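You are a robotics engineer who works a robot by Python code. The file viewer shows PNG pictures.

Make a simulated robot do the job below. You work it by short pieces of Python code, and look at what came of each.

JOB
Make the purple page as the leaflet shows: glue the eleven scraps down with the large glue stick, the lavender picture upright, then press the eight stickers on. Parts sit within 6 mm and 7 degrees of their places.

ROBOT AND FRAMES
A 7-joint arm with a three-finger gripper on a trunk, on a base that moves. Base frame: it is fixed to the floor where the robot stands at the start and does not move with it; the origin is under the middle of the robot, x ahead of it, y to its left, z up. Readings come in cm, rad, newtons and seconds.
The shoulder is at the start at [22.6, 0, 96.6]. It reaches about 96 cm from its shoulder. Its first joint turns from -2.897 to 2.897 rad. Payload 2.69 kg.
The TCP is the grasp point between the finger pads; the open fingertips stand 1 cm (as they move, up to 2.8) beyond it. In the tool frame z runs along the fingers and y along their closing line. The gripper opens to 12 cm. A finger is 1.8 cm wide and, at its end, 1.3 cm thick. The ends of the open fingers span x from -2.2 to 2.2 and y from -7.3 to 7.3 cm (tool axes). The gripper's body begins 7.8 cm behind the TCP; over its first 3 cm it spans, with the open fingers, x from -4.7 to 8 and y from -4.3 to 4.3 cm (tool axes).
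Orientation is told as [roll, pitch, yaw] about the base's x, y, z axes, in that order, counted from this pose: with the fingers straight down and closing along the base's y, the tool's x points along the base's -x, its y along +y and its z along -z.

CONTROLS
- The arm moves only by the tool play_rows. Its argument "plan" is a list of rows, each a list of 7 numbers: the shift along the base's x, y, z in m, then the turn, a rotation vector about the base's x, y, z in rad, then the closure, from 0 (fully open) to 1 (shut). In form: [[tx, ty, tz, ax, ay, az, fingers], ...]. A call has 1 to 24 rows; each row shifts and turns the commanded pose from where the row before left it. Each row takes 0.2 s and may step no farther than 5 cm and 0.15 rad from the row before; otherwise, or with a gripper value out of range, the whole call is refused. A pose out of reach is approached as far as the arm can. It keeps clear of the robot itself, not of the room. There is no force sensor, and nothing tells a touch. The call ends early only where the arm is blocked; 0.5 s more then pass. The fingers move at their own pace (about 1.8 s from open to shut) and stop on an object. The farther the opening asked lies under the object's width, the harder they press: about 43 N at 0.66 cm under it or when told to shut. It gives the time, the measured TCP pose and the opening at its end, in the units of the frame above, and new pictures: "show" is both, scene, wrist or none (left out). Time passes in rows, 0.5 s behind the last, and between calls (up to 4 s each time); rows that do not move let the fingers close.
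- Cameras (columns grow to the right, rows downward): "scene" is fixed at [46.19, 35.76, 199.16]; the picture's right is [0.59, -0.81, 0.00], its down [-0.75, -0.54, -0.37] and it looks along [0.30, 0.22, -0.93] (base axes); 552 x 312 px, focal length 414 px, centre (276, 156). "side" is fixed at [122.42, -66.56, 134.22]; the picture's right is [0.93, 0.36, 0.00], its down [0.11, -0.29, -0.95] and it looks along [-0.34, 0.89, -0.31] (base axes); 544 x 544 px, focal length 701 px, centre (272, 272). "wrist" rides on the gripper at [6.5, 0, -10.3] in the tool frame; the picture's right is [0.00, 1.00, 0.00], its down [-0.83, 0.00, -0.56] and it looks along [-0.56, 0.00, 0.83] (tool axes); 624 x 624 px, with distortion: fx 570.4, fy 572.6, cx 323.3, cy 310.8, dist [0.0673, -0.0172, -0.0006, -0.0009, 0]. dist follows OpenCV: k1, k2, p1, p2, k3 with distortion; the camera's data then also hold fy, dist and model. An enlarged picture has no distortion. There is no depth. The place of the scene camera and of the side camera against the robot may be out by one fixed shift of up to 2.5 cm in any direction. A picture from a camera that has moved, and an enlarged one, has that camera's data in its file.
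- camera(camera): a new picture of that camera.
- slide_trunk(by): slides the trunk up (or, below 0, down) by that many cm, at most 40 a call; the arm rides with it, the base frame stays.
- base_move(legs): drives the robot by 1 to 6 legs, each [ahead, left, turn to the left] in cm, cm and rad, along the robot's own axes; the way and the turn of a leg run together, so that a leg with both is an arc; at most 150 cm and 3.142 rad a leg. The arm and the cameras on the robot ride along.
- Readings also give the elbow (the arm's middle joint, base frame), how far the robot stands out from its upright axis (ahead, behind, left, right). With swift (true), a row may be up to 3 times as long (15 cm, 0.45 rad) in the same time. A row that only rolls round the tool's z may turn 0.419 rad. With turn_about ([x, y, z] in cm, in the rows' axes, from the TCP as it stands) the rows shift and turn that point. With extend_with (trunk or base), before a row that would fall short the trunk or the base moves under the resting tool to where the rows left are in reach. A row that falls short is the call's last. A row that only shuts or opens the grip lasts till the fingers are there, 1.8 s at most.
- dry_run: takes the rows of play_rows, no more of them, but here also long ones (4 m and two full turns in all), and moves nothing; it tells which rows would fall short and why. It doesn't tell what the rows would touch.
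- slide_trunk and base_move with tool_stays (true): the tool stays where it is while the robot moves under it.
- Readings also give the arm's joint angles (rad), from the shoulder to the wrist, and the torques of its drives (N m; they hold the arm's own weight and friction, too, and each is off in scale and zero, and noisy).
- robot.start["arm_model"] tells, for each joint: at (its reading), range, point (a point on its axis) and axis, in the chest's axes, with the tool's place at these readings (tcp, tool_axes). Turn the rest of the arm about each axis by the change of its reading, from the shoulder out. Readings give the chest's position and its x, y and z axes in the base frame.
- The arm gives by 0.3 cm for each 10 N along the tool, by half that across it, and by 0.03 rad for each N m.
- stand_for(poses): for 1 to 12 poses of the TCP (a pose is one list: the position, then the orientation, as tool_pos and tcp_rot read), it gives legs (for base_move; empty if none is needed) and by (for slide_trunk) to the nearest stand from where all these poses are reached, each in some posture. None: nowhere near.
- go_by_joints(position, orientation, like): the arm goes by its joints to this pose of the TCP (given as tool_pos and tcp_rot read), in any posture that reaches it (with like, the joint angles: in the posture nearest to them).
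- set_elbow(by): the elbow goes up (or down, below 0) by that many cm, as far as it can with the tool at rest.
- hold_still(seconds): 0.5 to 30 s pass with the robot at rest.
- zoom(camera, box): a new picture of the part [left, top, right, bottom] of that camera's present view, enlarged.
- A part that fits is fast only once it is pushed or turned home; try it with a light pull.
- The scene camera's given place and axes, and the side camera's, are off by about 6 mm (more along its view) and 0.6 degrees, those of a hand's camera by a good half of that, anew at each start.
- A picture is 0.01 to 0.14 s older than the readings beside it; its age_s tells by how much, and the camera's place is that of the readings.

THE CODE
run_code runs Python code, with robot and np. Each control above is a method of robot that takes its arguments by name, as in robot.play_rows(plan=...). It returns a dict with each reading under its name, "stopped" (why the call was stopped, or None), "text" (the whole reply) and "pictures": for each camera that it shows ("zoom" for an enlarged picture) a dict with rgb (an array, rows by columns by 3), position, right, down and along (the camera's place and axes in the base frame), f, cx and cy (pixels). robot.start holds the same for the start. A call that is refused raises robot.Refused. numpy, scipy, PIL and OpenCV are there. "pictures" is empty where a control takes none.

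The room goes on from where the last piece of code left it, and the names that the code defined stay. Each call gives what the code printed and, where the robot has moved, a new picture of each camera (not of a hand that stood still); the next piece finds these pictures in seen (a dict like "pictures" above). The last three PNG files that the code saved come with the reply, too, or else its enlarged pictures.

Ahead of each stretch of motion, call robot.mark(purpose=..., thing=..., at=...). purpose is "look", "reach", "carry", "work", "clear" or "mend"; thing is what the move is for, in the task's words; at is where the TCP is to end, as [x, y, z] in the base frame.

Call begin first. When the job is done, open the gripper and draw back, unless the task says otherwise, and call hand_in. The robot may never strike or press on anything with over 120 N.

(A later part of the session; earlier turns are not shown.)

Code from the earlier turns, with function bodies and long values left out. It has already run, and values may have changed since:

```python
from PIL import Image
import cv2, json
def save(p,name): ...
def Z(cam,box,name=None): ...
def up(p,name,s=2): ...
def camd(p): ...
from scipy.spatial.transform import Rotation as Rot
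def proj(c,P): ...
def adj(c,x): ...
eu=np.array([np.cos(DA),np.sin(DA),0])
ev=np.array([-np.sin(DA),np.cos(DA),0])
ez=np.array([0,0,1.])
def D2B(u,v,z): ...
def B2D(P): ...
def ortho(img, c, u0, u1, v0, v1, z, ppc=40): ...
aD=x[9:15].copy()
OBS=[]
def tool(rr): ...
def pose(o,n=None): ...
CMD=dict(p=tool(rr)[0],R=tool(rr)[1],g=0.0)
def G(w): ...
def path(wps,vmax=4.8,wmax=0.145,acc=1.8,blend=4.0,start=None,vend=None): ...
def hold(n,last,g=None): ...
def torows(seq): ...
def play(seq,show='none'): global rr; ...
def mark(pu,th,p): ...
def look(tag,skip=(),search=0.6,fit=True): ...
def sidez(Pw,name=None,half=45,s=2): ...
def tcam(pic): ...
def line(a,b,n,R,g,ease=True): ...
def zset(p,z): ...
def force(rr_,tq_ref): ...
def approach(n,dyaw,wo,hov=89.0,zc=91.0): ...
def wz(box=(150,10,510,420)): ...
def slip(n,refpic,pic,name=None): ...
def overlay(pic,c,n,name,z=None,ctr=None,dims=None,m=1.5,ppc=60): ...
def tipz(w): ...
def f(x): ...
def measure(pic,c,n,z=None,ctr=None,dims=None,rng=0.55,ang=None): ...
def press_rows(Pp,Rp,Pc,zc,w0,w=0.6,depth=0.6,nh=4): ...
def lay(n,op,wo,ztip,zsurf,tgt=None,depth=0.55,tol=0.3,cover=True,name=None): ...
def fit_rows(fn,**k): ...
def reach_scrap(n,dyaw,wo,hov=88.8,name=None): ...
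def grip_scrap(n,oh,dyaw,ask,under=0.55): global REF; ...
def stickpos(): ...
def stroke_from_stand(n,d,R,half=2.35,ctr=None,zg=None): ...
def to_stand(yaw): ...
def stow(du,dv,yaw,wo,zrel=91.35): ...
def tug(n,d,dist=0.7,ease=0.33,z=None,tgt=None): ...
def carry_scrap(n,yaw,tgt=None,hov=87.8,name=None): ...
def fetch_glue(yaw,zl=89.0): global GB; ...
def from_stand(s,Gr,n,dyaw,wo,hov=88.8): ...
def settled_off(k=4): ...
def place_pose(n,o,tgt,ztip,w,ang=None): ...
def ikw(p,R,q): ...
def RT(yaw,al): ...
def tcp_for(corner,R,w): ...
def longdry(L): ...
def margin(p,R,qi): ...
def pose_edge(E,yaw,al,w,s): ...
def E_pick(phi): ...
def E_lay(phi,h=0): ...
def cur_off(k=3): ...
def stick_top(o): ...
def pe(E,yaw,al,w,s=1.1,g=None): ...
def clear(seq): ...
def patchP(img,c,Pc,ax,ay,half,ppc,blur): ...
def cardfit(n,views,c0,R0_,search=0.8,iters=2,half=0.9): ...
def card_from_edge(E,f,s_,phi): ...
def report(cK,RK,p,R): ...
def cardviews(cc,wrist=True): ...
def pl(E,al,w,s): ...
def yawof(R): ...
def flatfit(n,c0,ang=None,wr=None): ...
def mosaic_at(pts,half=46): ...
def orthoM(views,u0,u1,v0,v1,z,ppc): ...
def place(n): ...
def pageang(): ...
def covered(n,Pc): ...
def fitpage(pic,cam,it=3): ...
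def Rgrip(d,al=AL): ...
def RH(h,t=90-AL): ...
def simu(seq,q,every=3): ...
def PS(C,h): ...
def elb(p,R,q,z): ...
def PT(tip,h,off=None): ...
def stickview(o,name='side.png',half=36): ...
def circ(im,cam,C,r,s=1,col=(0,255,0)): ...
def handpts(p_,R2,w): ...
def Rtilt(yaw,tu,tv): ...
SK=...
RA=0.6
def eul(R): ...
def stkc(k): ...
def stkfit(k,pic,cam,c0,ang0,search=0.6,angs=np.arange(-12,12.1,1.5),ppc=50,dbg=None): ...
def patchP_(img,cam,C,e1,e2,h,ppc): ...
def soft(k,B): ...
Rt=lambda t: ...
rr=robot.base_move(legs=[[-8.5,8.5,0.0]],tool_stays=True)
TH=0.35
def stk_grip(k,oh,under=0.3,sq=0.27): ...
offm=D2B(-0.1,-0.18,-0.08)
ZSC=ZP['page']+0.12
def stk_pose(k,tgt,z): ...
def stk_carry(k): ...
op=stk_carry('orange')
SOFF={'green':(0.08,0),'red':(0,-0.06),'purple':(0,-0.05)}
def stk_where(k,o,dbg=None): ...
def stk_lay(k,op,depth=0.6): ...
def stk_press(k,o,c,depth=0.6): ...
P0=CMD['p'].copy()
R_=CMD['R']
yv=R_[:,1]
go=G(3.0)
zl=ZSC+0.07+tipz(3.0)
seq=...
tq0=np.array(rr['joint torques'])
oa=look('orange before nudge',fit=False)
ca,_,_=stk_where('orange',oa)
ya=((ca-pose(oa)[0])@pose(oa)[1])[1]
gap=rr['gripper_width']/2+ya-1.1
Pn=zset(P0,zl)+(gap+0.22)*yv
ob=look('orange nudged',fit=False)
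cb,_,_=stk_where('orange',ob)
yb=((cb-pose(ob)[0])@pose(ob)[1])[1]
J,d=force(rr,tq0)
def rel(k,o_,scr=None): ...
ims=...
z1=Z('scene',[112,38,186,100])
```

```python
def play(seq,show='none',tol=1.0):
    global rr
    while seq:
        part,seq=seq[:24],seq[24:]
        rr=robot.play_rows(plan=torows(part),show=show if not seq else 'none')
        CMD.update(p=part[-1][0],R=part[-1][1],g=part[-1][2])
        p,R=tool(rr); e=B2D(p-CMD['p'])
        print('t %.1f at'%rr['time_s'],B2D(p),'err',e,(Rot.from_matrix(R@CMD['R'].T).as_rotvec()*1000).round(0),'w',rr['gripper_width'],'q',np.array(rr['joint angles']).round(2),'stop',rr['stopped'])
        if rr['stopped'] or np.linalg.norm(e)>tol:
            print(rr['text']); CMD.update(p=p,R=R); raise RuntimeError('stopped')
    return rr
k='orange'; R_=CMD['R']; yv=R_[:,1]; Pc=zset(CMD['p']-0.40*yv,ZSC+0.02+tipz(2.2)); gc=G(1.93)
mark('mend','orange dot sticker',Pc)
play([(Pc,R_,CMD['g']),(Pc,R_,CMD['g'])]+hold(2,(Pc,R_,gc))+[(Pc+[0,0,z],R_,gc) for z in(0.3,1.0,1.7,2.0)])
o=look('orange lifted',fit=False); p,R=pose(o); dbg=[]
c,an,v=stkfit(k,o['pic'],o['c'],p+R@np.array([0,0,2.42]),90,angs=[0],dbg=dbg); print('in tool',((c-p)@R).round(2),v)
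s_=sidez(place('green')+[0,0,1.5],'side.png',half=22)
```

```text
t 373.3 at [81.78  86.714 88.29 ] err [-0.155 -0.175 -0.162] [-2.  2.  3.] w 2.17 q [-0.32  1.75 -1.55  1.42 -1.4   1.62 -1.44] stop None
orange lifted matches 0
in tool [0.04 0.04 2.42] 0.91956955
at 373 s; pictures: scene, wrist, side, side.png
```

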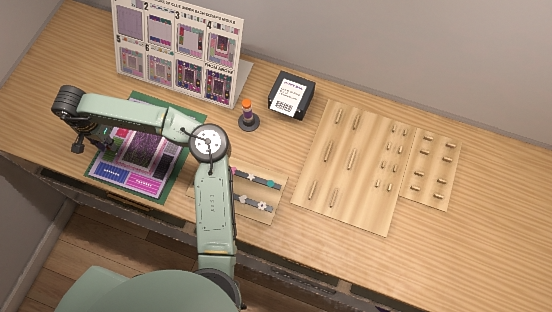

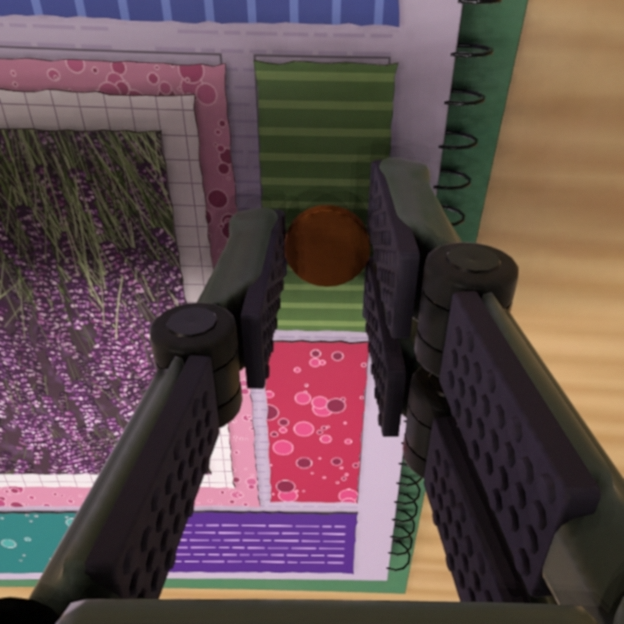

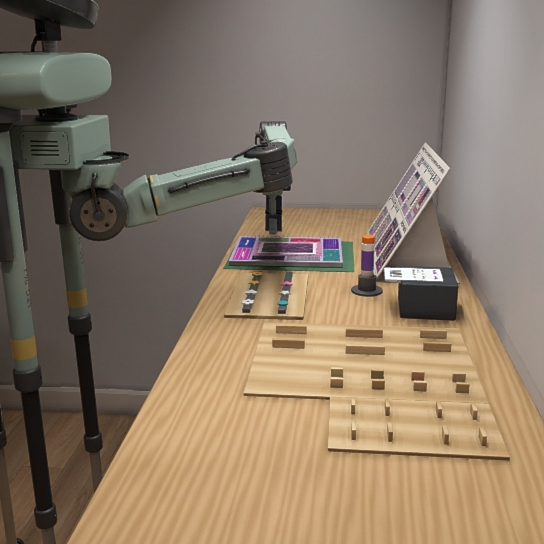

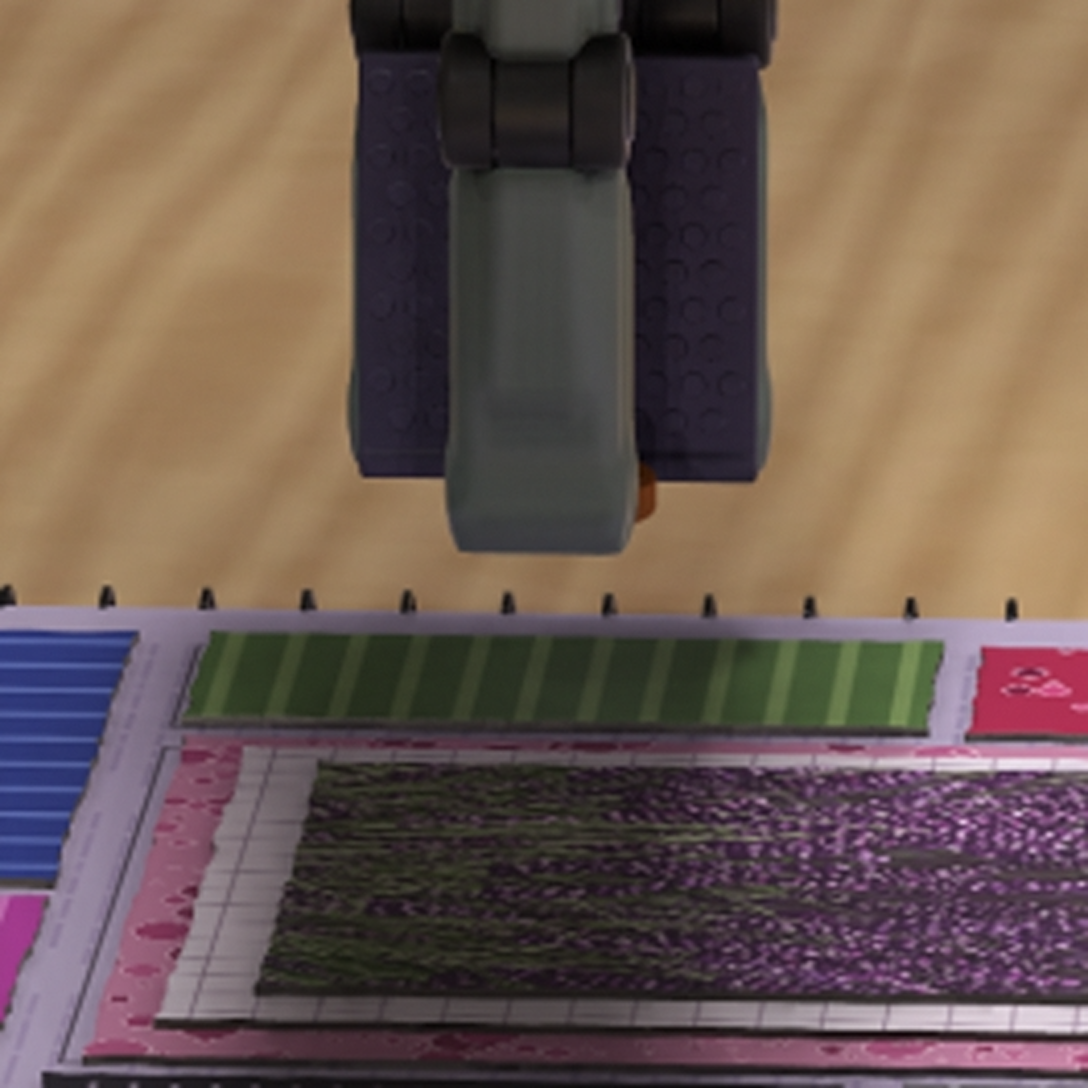

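```python
def stk_press(k,o,c,depth=1.35,nh=8):
    Pp,Rp,go=CMD['p'],CMD['R'],CMD['g']; off=pose(o)[0]-o['cmd'][0]; off[2]=0.5*off[2]+0.5*offm[2]
    Pc=c-off; zc=ZSC+TH+2.58-off[2]; g=1.0; top=zc+0.8
    seq=[(zset(Pp,top-0.3),Rp,go),(zset(Pp,top),Rp,g),(zset((Pp+Pc)/2,top),Rp,g),(zset(Pc,top-0.1),Rp,g),(zset(Pc,zc+0.25),Rp,g),(zset(Pc,zc-0.25*depth),Rp,g),(zset(Pc,zc-0.65*depth),Rp,g)]+[(zset(Pc,zc-depth),Rp,g)]*nh
    tq0=np.array(rr['joint torques']); mark('work','press the %s on'%SK[k]['name'],seq[-1][0]); play(seq,tol=2.0)
    J,d=force(rr,tq0); print('press N %.1f'%(-(J[1:4,2]@d[1:4])/(J[1:4,2]@J[1:4,2])))
    return look(k+' pressed',fit=False)
Pp=Pc-0.03*ev-0.04*eu
mark('mend','orange dot sticker',Pp)
play(path([(Pp,R_,gc)],acc=0.6)+hold(1,(Pp,R_,gc))+hold(2,(Pp,R_,G(3.2))))
o=look('orange set',fit=False); c,an,v=stk_where(k,o); print(rel(k,o))
o=stk_press(k,o,c)
s_=sidez(place('green')+[0,0,1.0],'side.png',half=22)
```

```text
t 375.0 at [81.889 86.622 86.53 ] err [-0.005 -0.237  0.078] [-2.  2.  3.] w 3.16 q [-0.32  1.72 -1.57  1.43 -1.42  1.6  -1.43] stop None
orange set matches 0
orange off place [0.12 0.26] turn 0.0 score 0.98
green off: du 0.20 dv 0.09 cm, -0.2 deg (inliers 32/44)
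(array([-0.08 ,  0.172]), np.float64(0.2367494489703094))
t 378.1 at [81.949 86.802 86.64 ] err [ 0.009 -0.102  1.386] [ 6. -2. -0.] w 0.0 q [-0.32  1.72 -1.57  1.43 -1.43  1.59 -1.43] stop None
press N 22.9
orange pressed matches 0
at 378 s; pictures: scene, wrist, side, side.png
```

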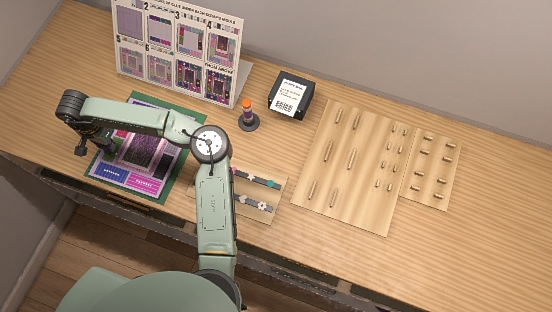

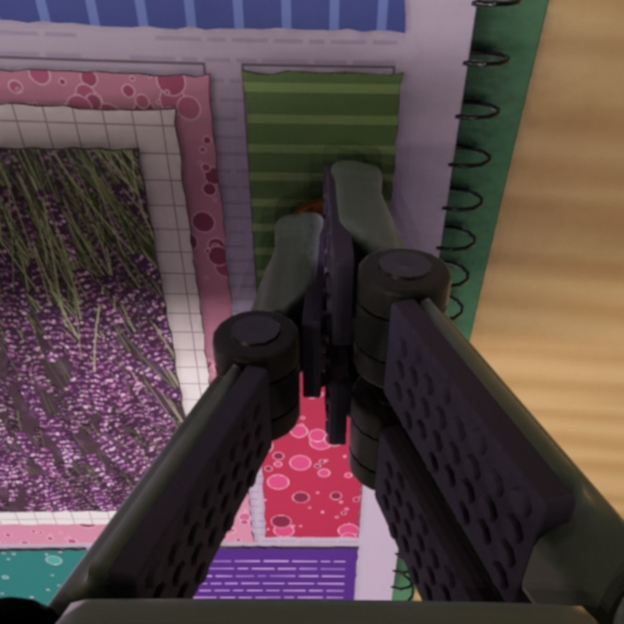

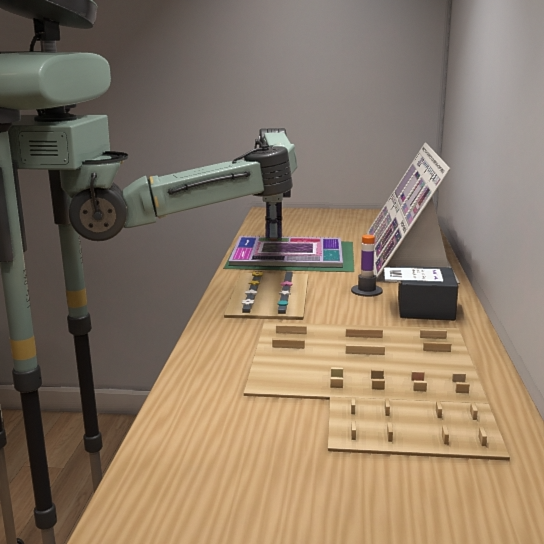

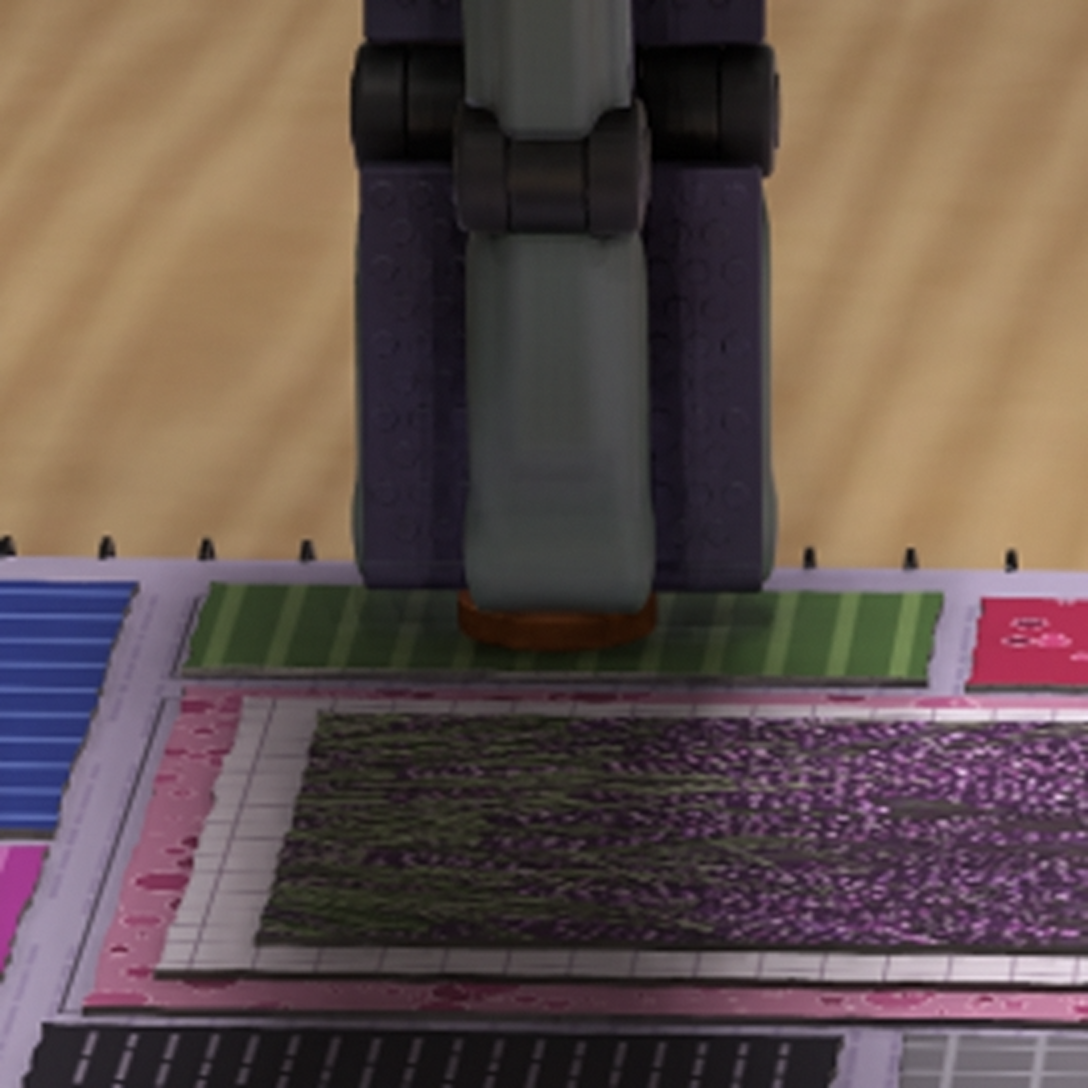

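```python
def around(k,wo):
    P0=CMD['p'].copy(); R_=CMD['R']; go=G(wo); zl=ZSC+0.07+tipz(wo); n_=max(1,int(np.ceil(wo/1.33))-1)
    return [(zset(P0,86.4),R_,CMD['g']),(zset(P0,87.2),R_,CMD['g'])]+[(zset(P0,87.3),R_,go)]*n_+[(zset(P0,87.05),R_,go),(zset(P0,zl),R_,go)]
seq=around('orange',2.9); mark('work','try the orange dot sticker with a light push',seq[-1][0]); play(seq); tq0=np.array(rr['joint torques'])
oa=look('orange before nudge',fit=False); ca,_,_=stk_where('orange',oa); ya=((ca-pose(oa)[0])@pose(oa)[1])[1]; gap=rr['gripper_width']/2-ya-1.1+0.075+0.02; print('gap',gap,rel(k,oa))
Pb=CMD['p'].copy(); R_=CMD['R']; yv=R_[:,1]; go=CMD['g']
play([(Pb-(gap-0.05)*yv,R_,go),(Pb-(gap+0.10)*yv,R_,go)])
ob=look('orange nudged',fit=False); cb,_,_=stk_where('orange',ob); yb=((cb-pose(ob)[0])@pose(ob)[1])[1]; print('gap',rr['gripper_width']/2-yb-1.1+0.095,'asked',gap+0.1,rel(k,ob))
J,d=force(rr,tq0); print('F',B2D(-np.linalg.lstsq(J[:6],d[:6],rcond=None)[0]),d)
Image.fromarray(np.clip(1.6*np.hstack([cv2.resize(x['pic']['rgb'][40:400,170:490],None,fx=2.5,fy=2.5,interpolation=cv2.INTER_CUBIC) for x in(oa,ob)]),0,255).astype(np.uint8)).save('d.png')
```

```text
t 379.6 at [81.817 86.621 86.67 ] err [-0.124 -0.284  0.135] [-6.  6.  3.] w 2.86 q [-0.32  1.72 -1.57  1.42 -1.41  1.6  -1.44] stop None
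orange before nudge matches 0
orange off place [-0.04  0.2 ] turn 0.0 score 0.99
green off: du 0.06 dv 0.06 cm, -0.2 deg (inliers 20/36)
gap 0.4026860541895179 (array([-0.104,  0.144]), np.float64(0.16332187227255668))
t 380.5 at [81.953 86.21  86.58 ] err [-0.001 -0.192  0.045] [-6.  3.  3.] w 2.86 q [-0.3   1.72 -1.56  1.44 -1.41  1.6  -1.43] stop None
orange nudged matches 0
orange off place [0.14 0.08] turn 0.0 score 0.97
green off: du 0.23 dv 0.06 cm, 0.1 deg (inliers 33/40)
gap 0.01919304775421951 asked 0.502686054189518 (array([-0.089,  0.024]), np.float64(-0.08005448803616172))
F [0.084 0.168 0.342] [ 0.09 -0.28 -0.04 -0.02  0.08  0.06  0.01]
at 380 s; pictures: scene, wrist, side, d.png
```

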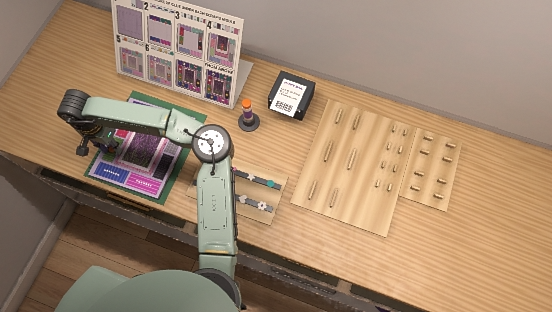

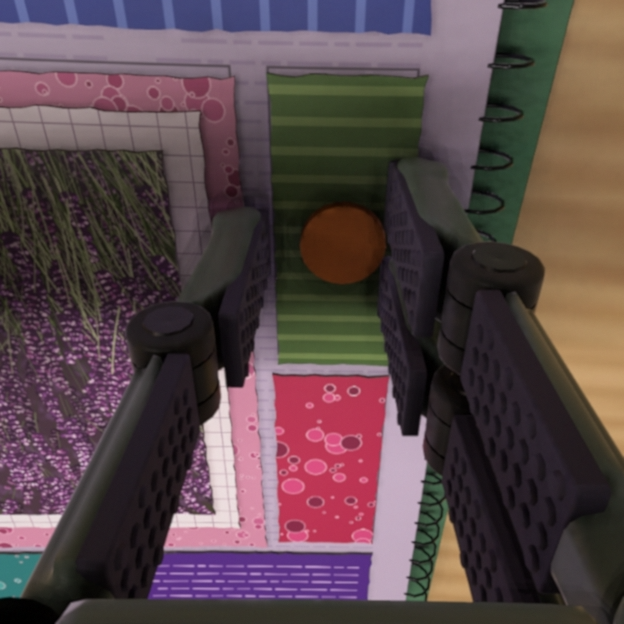

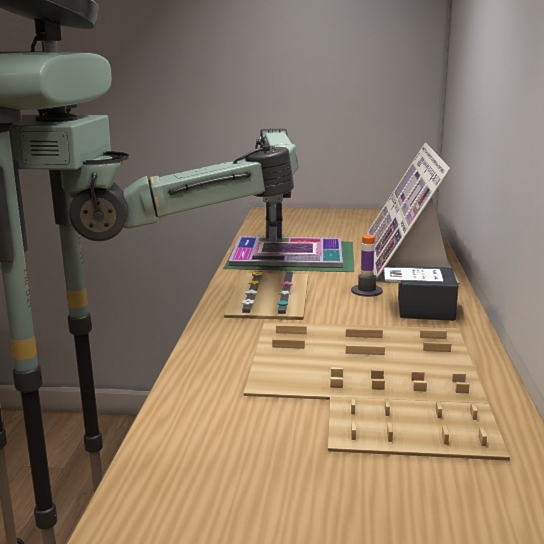

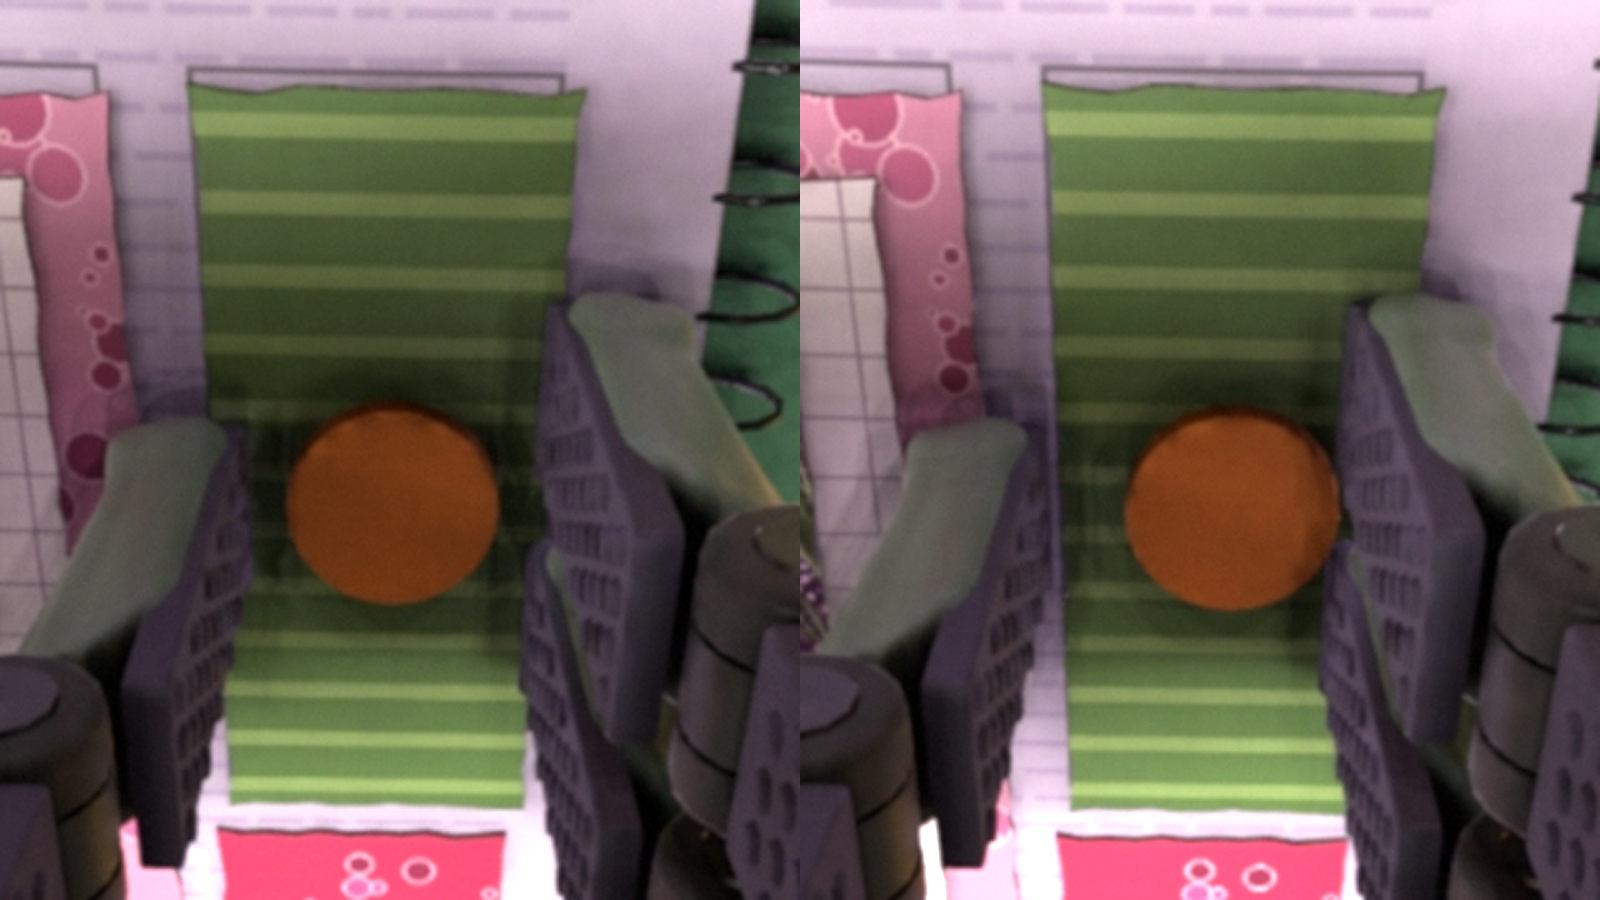

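```python
play([(Pb-(gap-0.15)*yv,R_,go),(Pb-0.1*yv,R_,go)])
oc=look('orange let go',fit=False); print(rel(k,oc))
Image.fromarray(np.clip(1.6*np.hstack([cv2.resize(x['pic']['rgb'][40:400,170:490],None,fx=2,fy=2,interpolation=cv2.INTER_CUBIC) for x in(oa,ob,oc)]),0,255).astype(np.uint8)).save('d.png')
```

```text
t 381.2 at [81.856 86.537 86.73 ] err [-0.087 -0.267  0.195] [-8.  3.  3.] w 2.86 q [-0.31  1.72 -1.57  1.43 -1.41  1.6  -1.44] stop None
orange let go matches 0
green off: du 0.18 dv 0.04 cm, -2.3 deg (inliers 25/45)
(array([-0.079,  0.118]), np.float64(2.339733280458133))
at 381 s; pictures: scene, wrist, side, d.png
```

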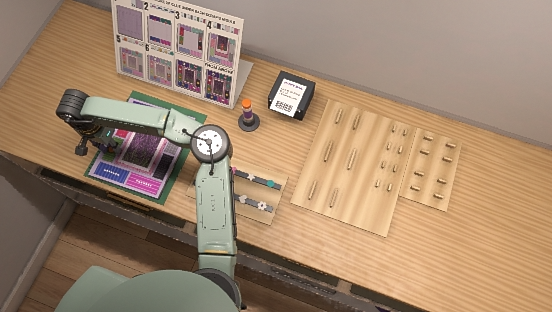

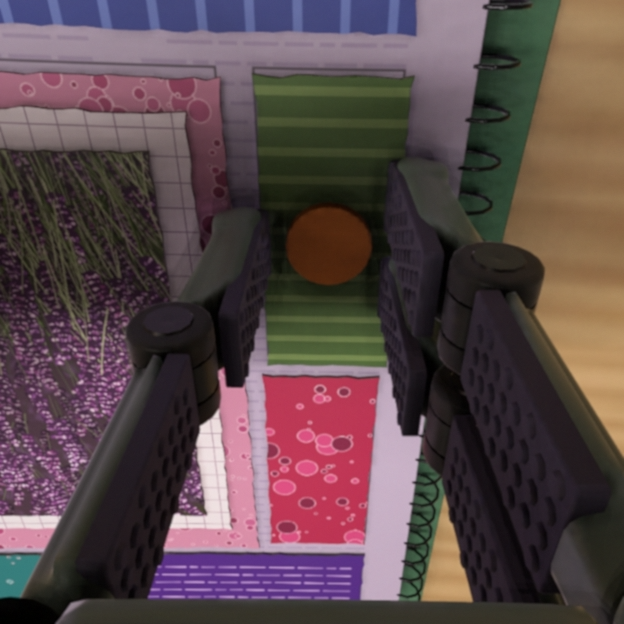

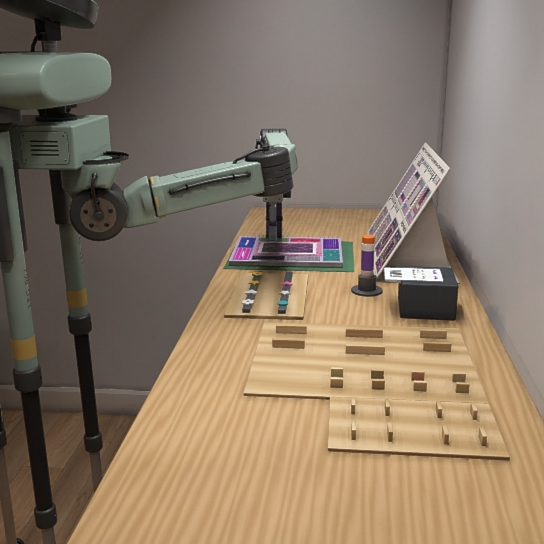

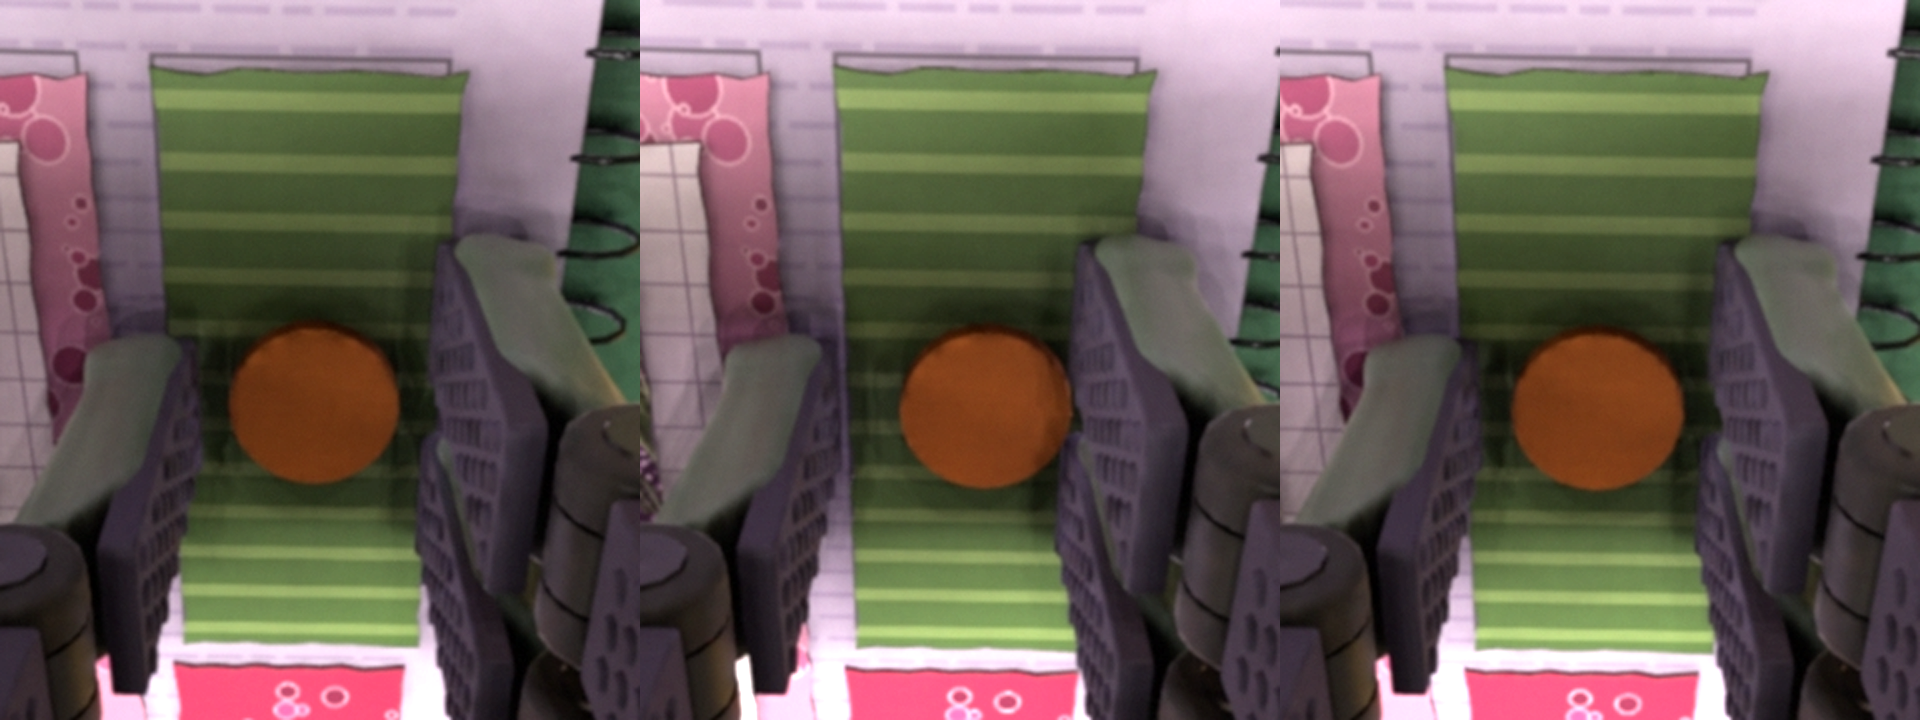

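```python
def sideortho(C,hu=3.2,z0=83.3,z1=85.3,ppc=160):
    z=sidez(C,None,half=14); cam=adj(camd(z),aD); us=np.arange(-hu,hu,1/ppc); zs=np.arange(z1,z0,-1/ppc); U,Z_=np.meshgrid(us,zs)
    uv=(proj(cam,zset(C,0)+U.reshape(-1,1)*eu+Z_.reshape(-1,1)*ez).reshape(len(zs),len(us),2)-0.5).astype(np.float32); return cv2.remap(z['rgb'],uv[...,0],uv[...,1],cv2.INTER_CUBIC)
c,_,_=stk_where(k,oc); Pp,Rp,go=CMD['p'].copy(),CMD['R'],CMD['g']
Pc=Pb-0.12*yv; zc=86.62; top=zc+0.8
seq=[(zset(Pp,top-0.3),Rp,go),(zset(Pp,top),Rp,1.0),(zset(Pc,top),Rp,1.0),(zset(Pc,top-0.15),Rp,1.0),(zset(Pc,zc+0.25),Rp,1.0),(zset(Pc,zc-0.05),Rp,1.0),(zset(Pc,zc-0.2),Rp,1.0)]
tq0=np.array(rr['joint torques']); mark('work','try the orange dot sticker with a light pull',seq[-1][0]-0.5*eu); play(seq)
J,d=force(rr,tq0); print('F',B2D(-np.linalg.lstsq(J[:6],d[:6],rcond=None)[0]))
Cg_=zset(place('green'),84); i1=sideortho(Cg_); w1=look('a',fit=False)
play(line(CMD['p'],CMD['p']-0.5*eu,3,Rp,1.0))
J,d=force(rr,tq0); print('F',B2D(-np.linalg.lstsq(J[:6],d[:6],rcond=None)[0]))
i2=sideortho(Cg_); w2=look('b',fit=False)
Image.fromarray(np.clip(1.5*np.vstack([i1,i2]),0,255).astype(np.uint8)).save('d.png')
```

```text
orange off place [0.1  0.16] turn 0.0 score 0.98
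t 382.9 at [81.891 86.59  86.58 ] err [-0.053 -0.195  0.16 ] [-6.  3.  3.] w 0.0 q [-0.31  1.72 -1.57  1.43 -1.41  1.6  -1.44] stop None
F [ 0.289 -0.122  6.737]
a matches 0
t 384.0 at [81.567 86.43  86.68 ] err [ 0.124 -0.355  0.26 ] [-3.  1.  4.] w 0.0 q [-0.31  1.73 -1.57  1.44 -1.42  1.6  -1.42] stop None
F [ 2.756 -0.526  4.168]
b matches 0
at 384 s; pictures: scene, wrist, side, d.png
```

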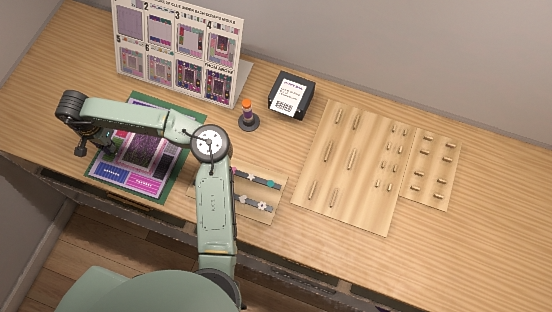

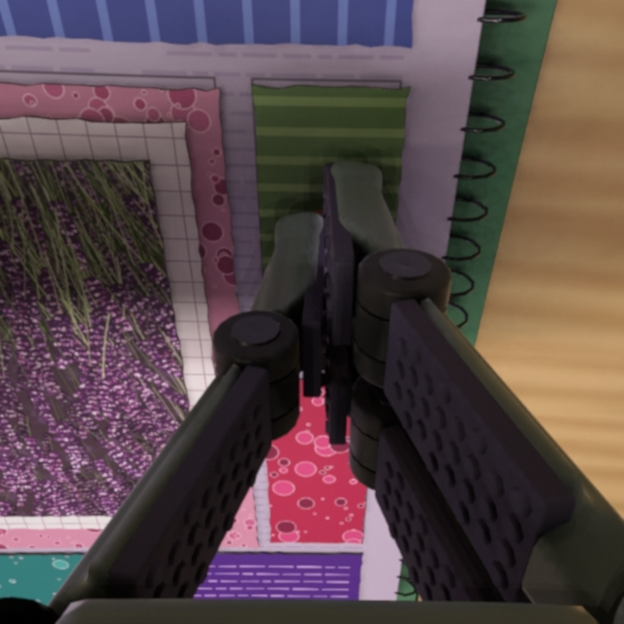

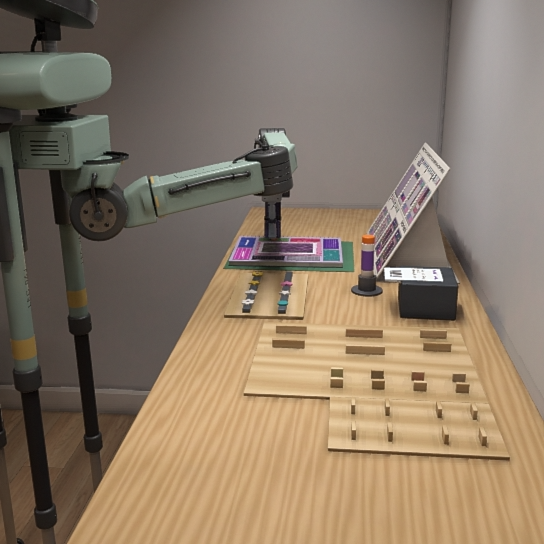

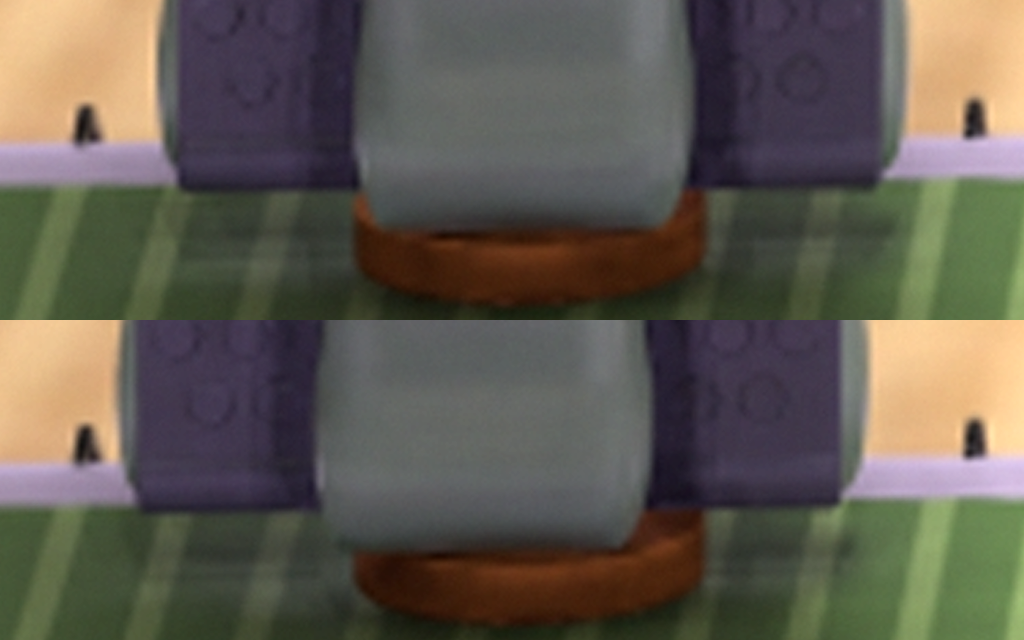

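```python
def edges(tag=None):
    z=Z('wrist',[230,110,430,310]); im=z['rgb'].astype(np.float32); cam=tcam(z); s=im.shape[0]/200
    def ed(ch,r0,r1,c0,c1,sg):
        pr=cv2.GaussianBlur(ch,(0,0),1.5)[int((r0-110)*s):int((r1-110)*s),int((c0-230)*s):int((c1-230)*s)].mean(0); g=np.maximum(sg*np.diff(pr),0); j=g.argmax(); a,b=max(j-5,0),j+6
        return c0+(g[a:b]@np.arange(len(g))[a:b])/g[a:b].sum()/s
    L=np.log(im+10); gr=L[:,:,1]-L[:,:,2]; og_=L[:,:,0]-L[:,:,1]
    e1=ed(gr,130,185,235,300,1); e2=ed(gr,120,150,370,428,-1); sl=ed(og_,240,250,255,310,1); sr=ed(og_,240,250,335,385,-1)
    return np.array([(e1+e2)/2/43.5,(sl+sr)/2/39.0]),z
P0=Pc.copy(); R_=CMD['R']; yv=R_[:,1]; go=G(2.8); zl=ZSC+0.05+tipz(2.8)
seq=[(zset(CMD['p'],87.2),R_,1.0),(zset(P0,87.3),R_,go),(zset(P0,87.3),R_,go),(zset(P0,87.05),R_,go),(zset(P0,zl),R_,go)]
mark('work','try the orange dot sticker with a light push',seq[-1][0]+0.4*yv); play(seq)
oa=look('orange before nudge',fit=False); ca,_,_=stk_where('orange',oa); ya=((ca-pose(oa)[0])@pose(oa)[1])[1]; gap=rr['gripper_width']/2+ya-1.1+0.04; print('gap',gap)
e0,z=edges(); Pb=CMD['p'].copy(); LOG=[]
for dy in gap+np.array([-0.08,-0.02,0.03,0.07,0.11]):
    play([(Pb+dy*yv,R_,go)]); e,z=edges(); hand=-(e-e0)[0]; LOG.append((dy,hand,hand+(e-e0)[1]))
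    print('asked %.3f hand %.3f sticker %.3f'%LOG[-1])
    if LOG[-1][2]>0.035: break
save(z,'d.png')
```

```text
t 385.2 at [81.84 86.48 86.59] err [-0.104 -0.305  0.076] [-3.  1.  4.] w 2.8 q [-0.31  1.72 -1.57  1.43 -1.42  1.6  -1.43] stop None
orange before nudge matches 0
orange off place [0.02 0.02] turn 0.0 score 0.99
gap 0.29387888178318006
t 385.8 at [81.878 86.77  86.58 ] err [-0.06  -0.229  0.066] [-2.  2. -0.] w 2.8 q [-0.32  1.72 -1.57  1.42 -1.42  1.6  -1.44] stop None
asked 0.214 hand 0.133 sticker -0.005
t 386.3 at [82.004 86.85  86.51 ] err [ 0.067 -0.209 -0.004] [-1. -0. -0.] w 2.8 q [-0.32  1.72 -1.57  1.42 -1.42  1.6  -1.44] stop None
asked 0.274 hand 0.196 sticker -0.003
t 386.6 at [82.004 86.85  86.5  ] err [ 0.069 -0.259 -0.014] [-3. -2.  3.] w 2.8 q [-0.32  1.72 -1.57  1.42 -1.42  1.6  -1.44] stop None
asked 0.324 hand 0.226 sticker -0.008
t 387.2 at [81.877 86.957 86.6  ] err [-0.056 -0.192  0.086] [-3. -2.  3.] w 2.8 q [-0.33  1.72 -1.57  1.42 -1.42  1.6  -1.44] stop None
asked 0.364 hand 0.274 sticker 0.030
t 387.4 at [81.88  86.966 86.6  ] err [-0.053 -0.222  0.086] [-1.  1.  3.] w 2.8 q [-0.33  1.72 -1.57  1.42 -1.42  1.6  -1.44] stop None
asked 0.404 hand 0.330 sticker 0.089
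at 387 s; pictures: scene, wrist, side, d.png
```

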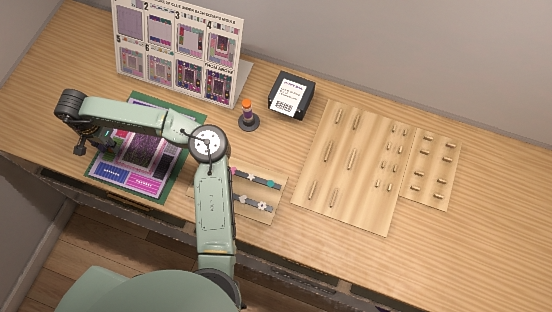

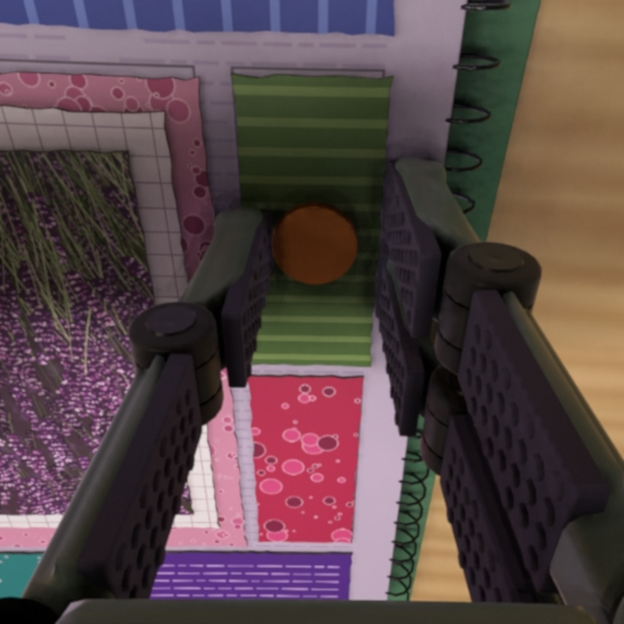

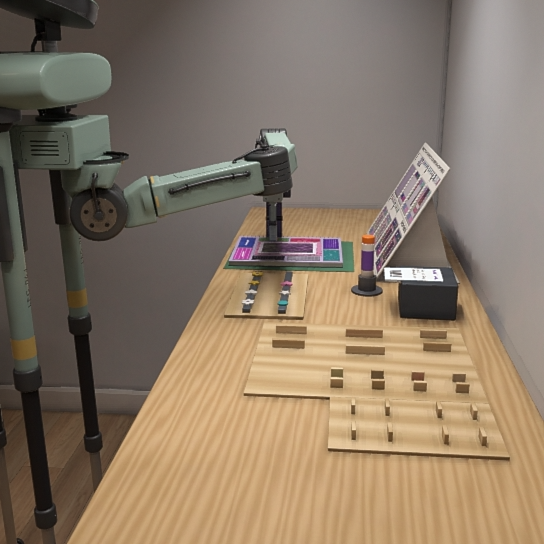

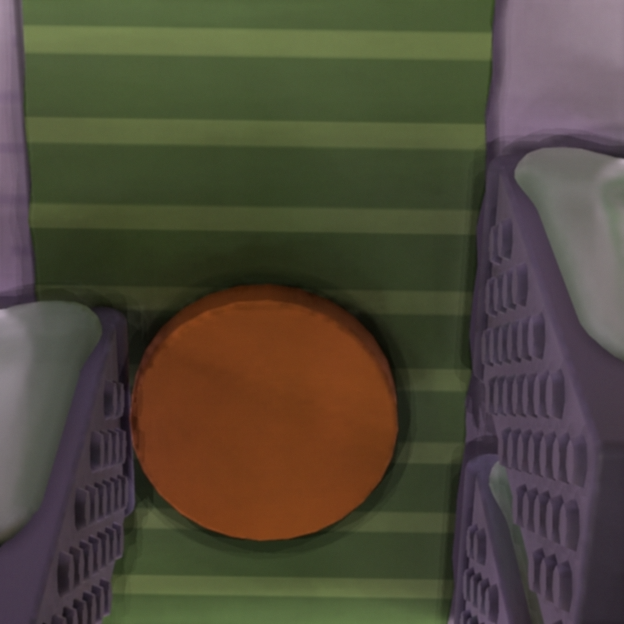

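```python
o=look('orange now',fit=False); c,_,_=stk_where(k,o); p,R=pose(o); it=(c-p)@R; print('in tool',it.round(2))
R_=CMD['R']; yv=R_[:,1]; gc=G(1.75)
Pc=CMD['p']+(it[1]+0.03)*yv; Pc[2]=86.52+0.04   # tips about 1.4 mm over the scrap
mark('mend','orange dot sticker',Pc)
play([(Pc,R_,CMD['g']),(Pc,R_,CMD['g'])]+hold(2,(Pc,R_,gc))+[(Pc+[0,0,z],R_,gc) for z in(0.3,1.2,2.4,3.3,3.6)])
o=look('orange lifted',fit=False); p,R=pose(o); dbg=[]
c,an,v=stkfit(k,o['pic'],o['c'],p+R@np.array([0,0,2.55]),90,angs=[0],dbg=dbg); print('in tool',((c-p)@R).round(2),v)
s_=sidez(p-[0,0,2.5],'side.png',half=14)
```

```text
orange now matches 0
orange off place [0.16 0.24] turn 0.0 score 0.95
in tool [ 0.01 -0.25  2.57]
t 390.2 at [81.941 86.659 90.21 ] err [ 0.002 -0.312  0.05 ] [-1. -1.  3.] w 2.13 q [-0.32  1.77 -1.53  1.4  -1.38  1.64 -1.44] stop None
orange lifted matches 0
in tool [-0.    0.06  2.55] 0.88021934
at 390 s; pictures: scene, wrist, side, side.png
```

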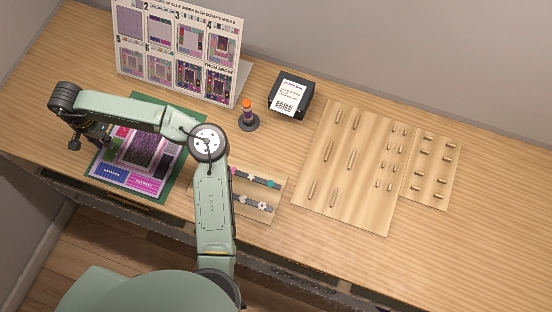

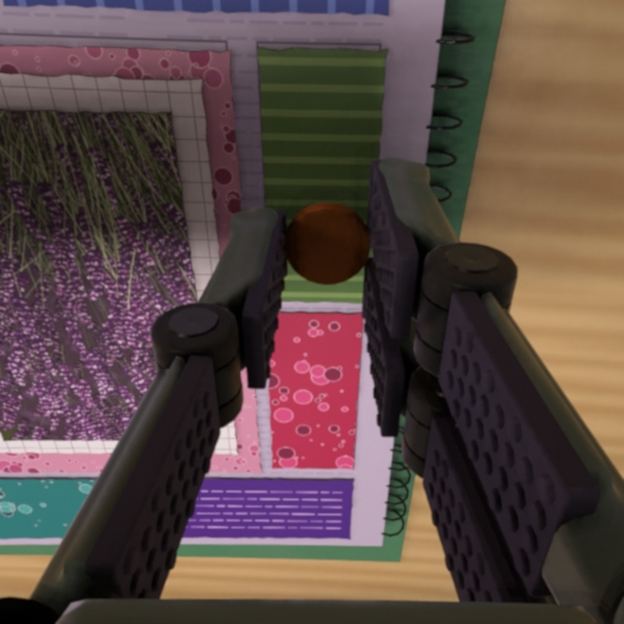

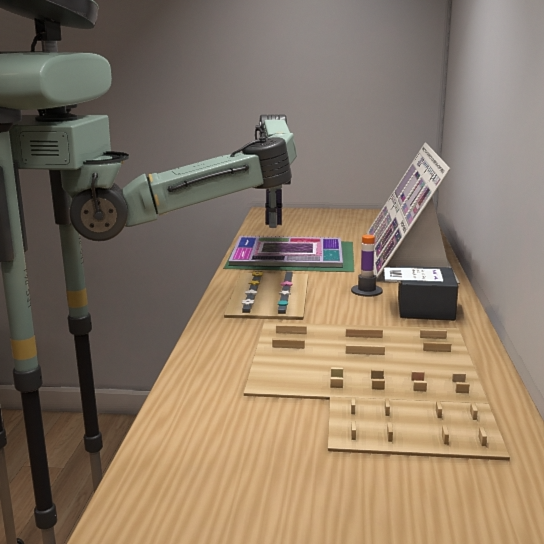

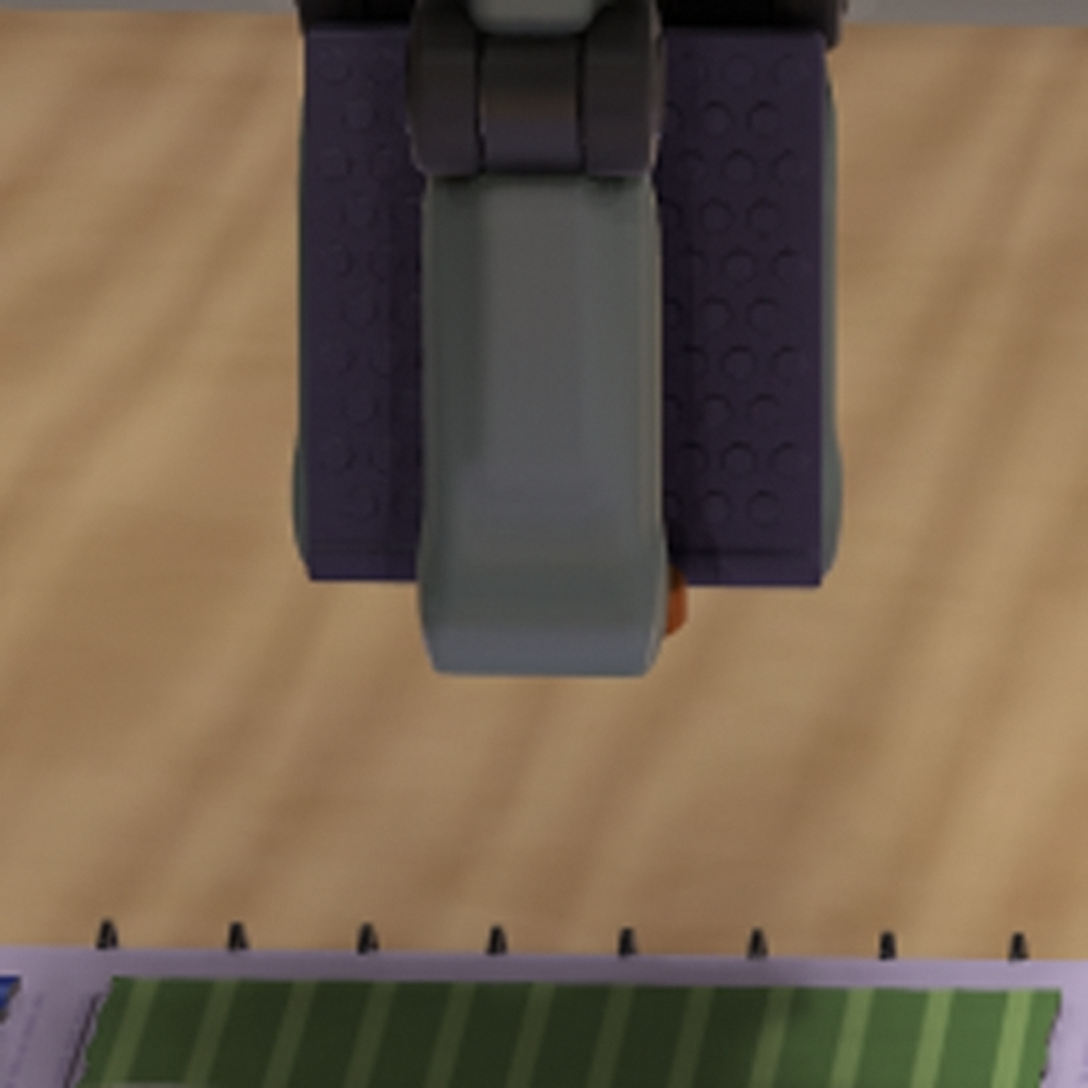

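```python
Pp=Pc-0.15*ev-0.05*eu; mark('mend','orange dot sticker',Pp)
tq0=np.array(rr['joint torques'])
play(path([(Pp+[0,0,0.15],R_,gc)],acc=0.7)+[(Pp-[0,0,z],R_,gc) for z in(0.1,0.45,0.8)]+hold(6,(Pp-[0,0,0.9],R_,gc)),tol=2)
J,d=force(rr,tq0); print('press N %.1f'%(-(J[1:4,2]@d[1:4])/(J[1:4,2]@J[1:4,2])))
i1=sideortho(Cg_); o=look('orange pushed',fit=False); c,_,_=stk_where(k,o); p,R=pose(o); print('in tool',((c-p)@R).round(2))
go=G(2.8)
play([(Pp-[0,0,0.5],R_,gc),(Pp-[0,0,0.2],R_,gc),(Pp-[0,0,0.2],R_,go),(Pp-[0,0,0.2],R_,go),(Pp+[0,0,0.02],R_,go)])
def fine(steps=(-0.08,-0.02,0.03,0.07,0.11,0.15)):
    oa=look('before nudge',fit=False); ca,_,_=stk_where(k,oa); ya=((ca-pose(oa)[0])@pose(oa)[1])[1]; gap=rr['gripper_width']/2+ya-1.1+0.03; print('gap',gap)
    e0,z=edges(); Pb=CMD['p'].copy(); LOG=[]
    for dy in gap+np.array(steps):
        play([(Pb+dy*yv,R_,CMD['g'])]); e,z=edges(); hand=-(e-e0)[0]; LOG.append((dy,hand,hand+(e-e0)[1]))
        print('asked %.3f hand %.3f sticker %.3f'%LOG[-1])
        if LOG[-1][2]>0.025 or (dy-hand)-(LOG[0][0]-LOG[0][1])>0.06: break
    save(z,'w.png'); return LOG
mark('work','try the orange dot sticker with a light push',CMD['p']+0.4*yv); LOG=fine()
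Image.fromarray(np.clip(1.5*i1,0,255).astype(np.uint8)).save('d.png')
```

```text
t 393.0 at [81.881 86.666 86.51 ] err [-0.008 -0.155  0.85 ] [ 4. -2.  1.] w 2.13 q [-0.31  1.72 -1.57  1.44 -1.42  1.59 -1.43] stop None
press N 16.8
orange pushed matches 0
orange off place [0.06 0.2 ] turn 0.0 score 0.93
in tool [0.04 0.04 2.46]
t 394.4 at [81.897 86.651 86.53 ] err [ 0.009 -0.17  -0.05 ] [-0.  5.  1.] w 2.8 q [-0.31  1.73 -1.57  1.43 -1.41  1.59 -1.43] stop None
before nudge matches 0
orange off place [0.08 0.2 ] turn 0.0 score 0.98
gap 0.3978088545736025
t 394.9 at [81.861 86.972 86.66 ] err [-0.019 -0.167  0.08 ] [-2.  4.  1.] w 2.8 q [-0.32  1.73 -1.57  1.42 -1.41  1.6  -1.44] stop None
asked 0.318 hand 0.260 sticker -0.006
t 395.3 at [81.841 86.936 86.66 ] err [-0.038 -0.263  0.08 ] [-0.  5.  1.] w 2.8 q [-0.32  1.73 -1.57  1.42 -1.41  1.6  -1.44] stop None
asked 0.378 hand 0.312 sticker -0.009
t 395.7 at [81.832 86.98  86.66 ] err [-0.045 -0.269  0.08 ] [-2.  4.  1.] w 2.86 q [-0.33  1.73 -1.57  1.42 -1.41  1.6  -1.44] stop None
asked 0.428 hand 0.334 sticker -0.004
t 395.9 at [81.822 86.982 86.66 ] err [-0.054 -0.306  0.08 ] [-2.  4.  1.] w 2.86 q [-0.33  1.73 -1.57  1.42 -1.41  1.6  -1.44] stop None
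asked 0.468 hand 0.364 sticker -0.009
t 396.5 at [81.866 87.105 86.61 ] err [-0.009 -0.224  0.03 ] [-0.  5.  1.] w 2.79 q [-0.33  1.73 -1.57  1.41 -1.41  1.6  -1.44] stop None
asked 0.508 hand 0.446 sticker 0.088
at 397 s; pictures: scene, wrist, side, w.png, d.png
```

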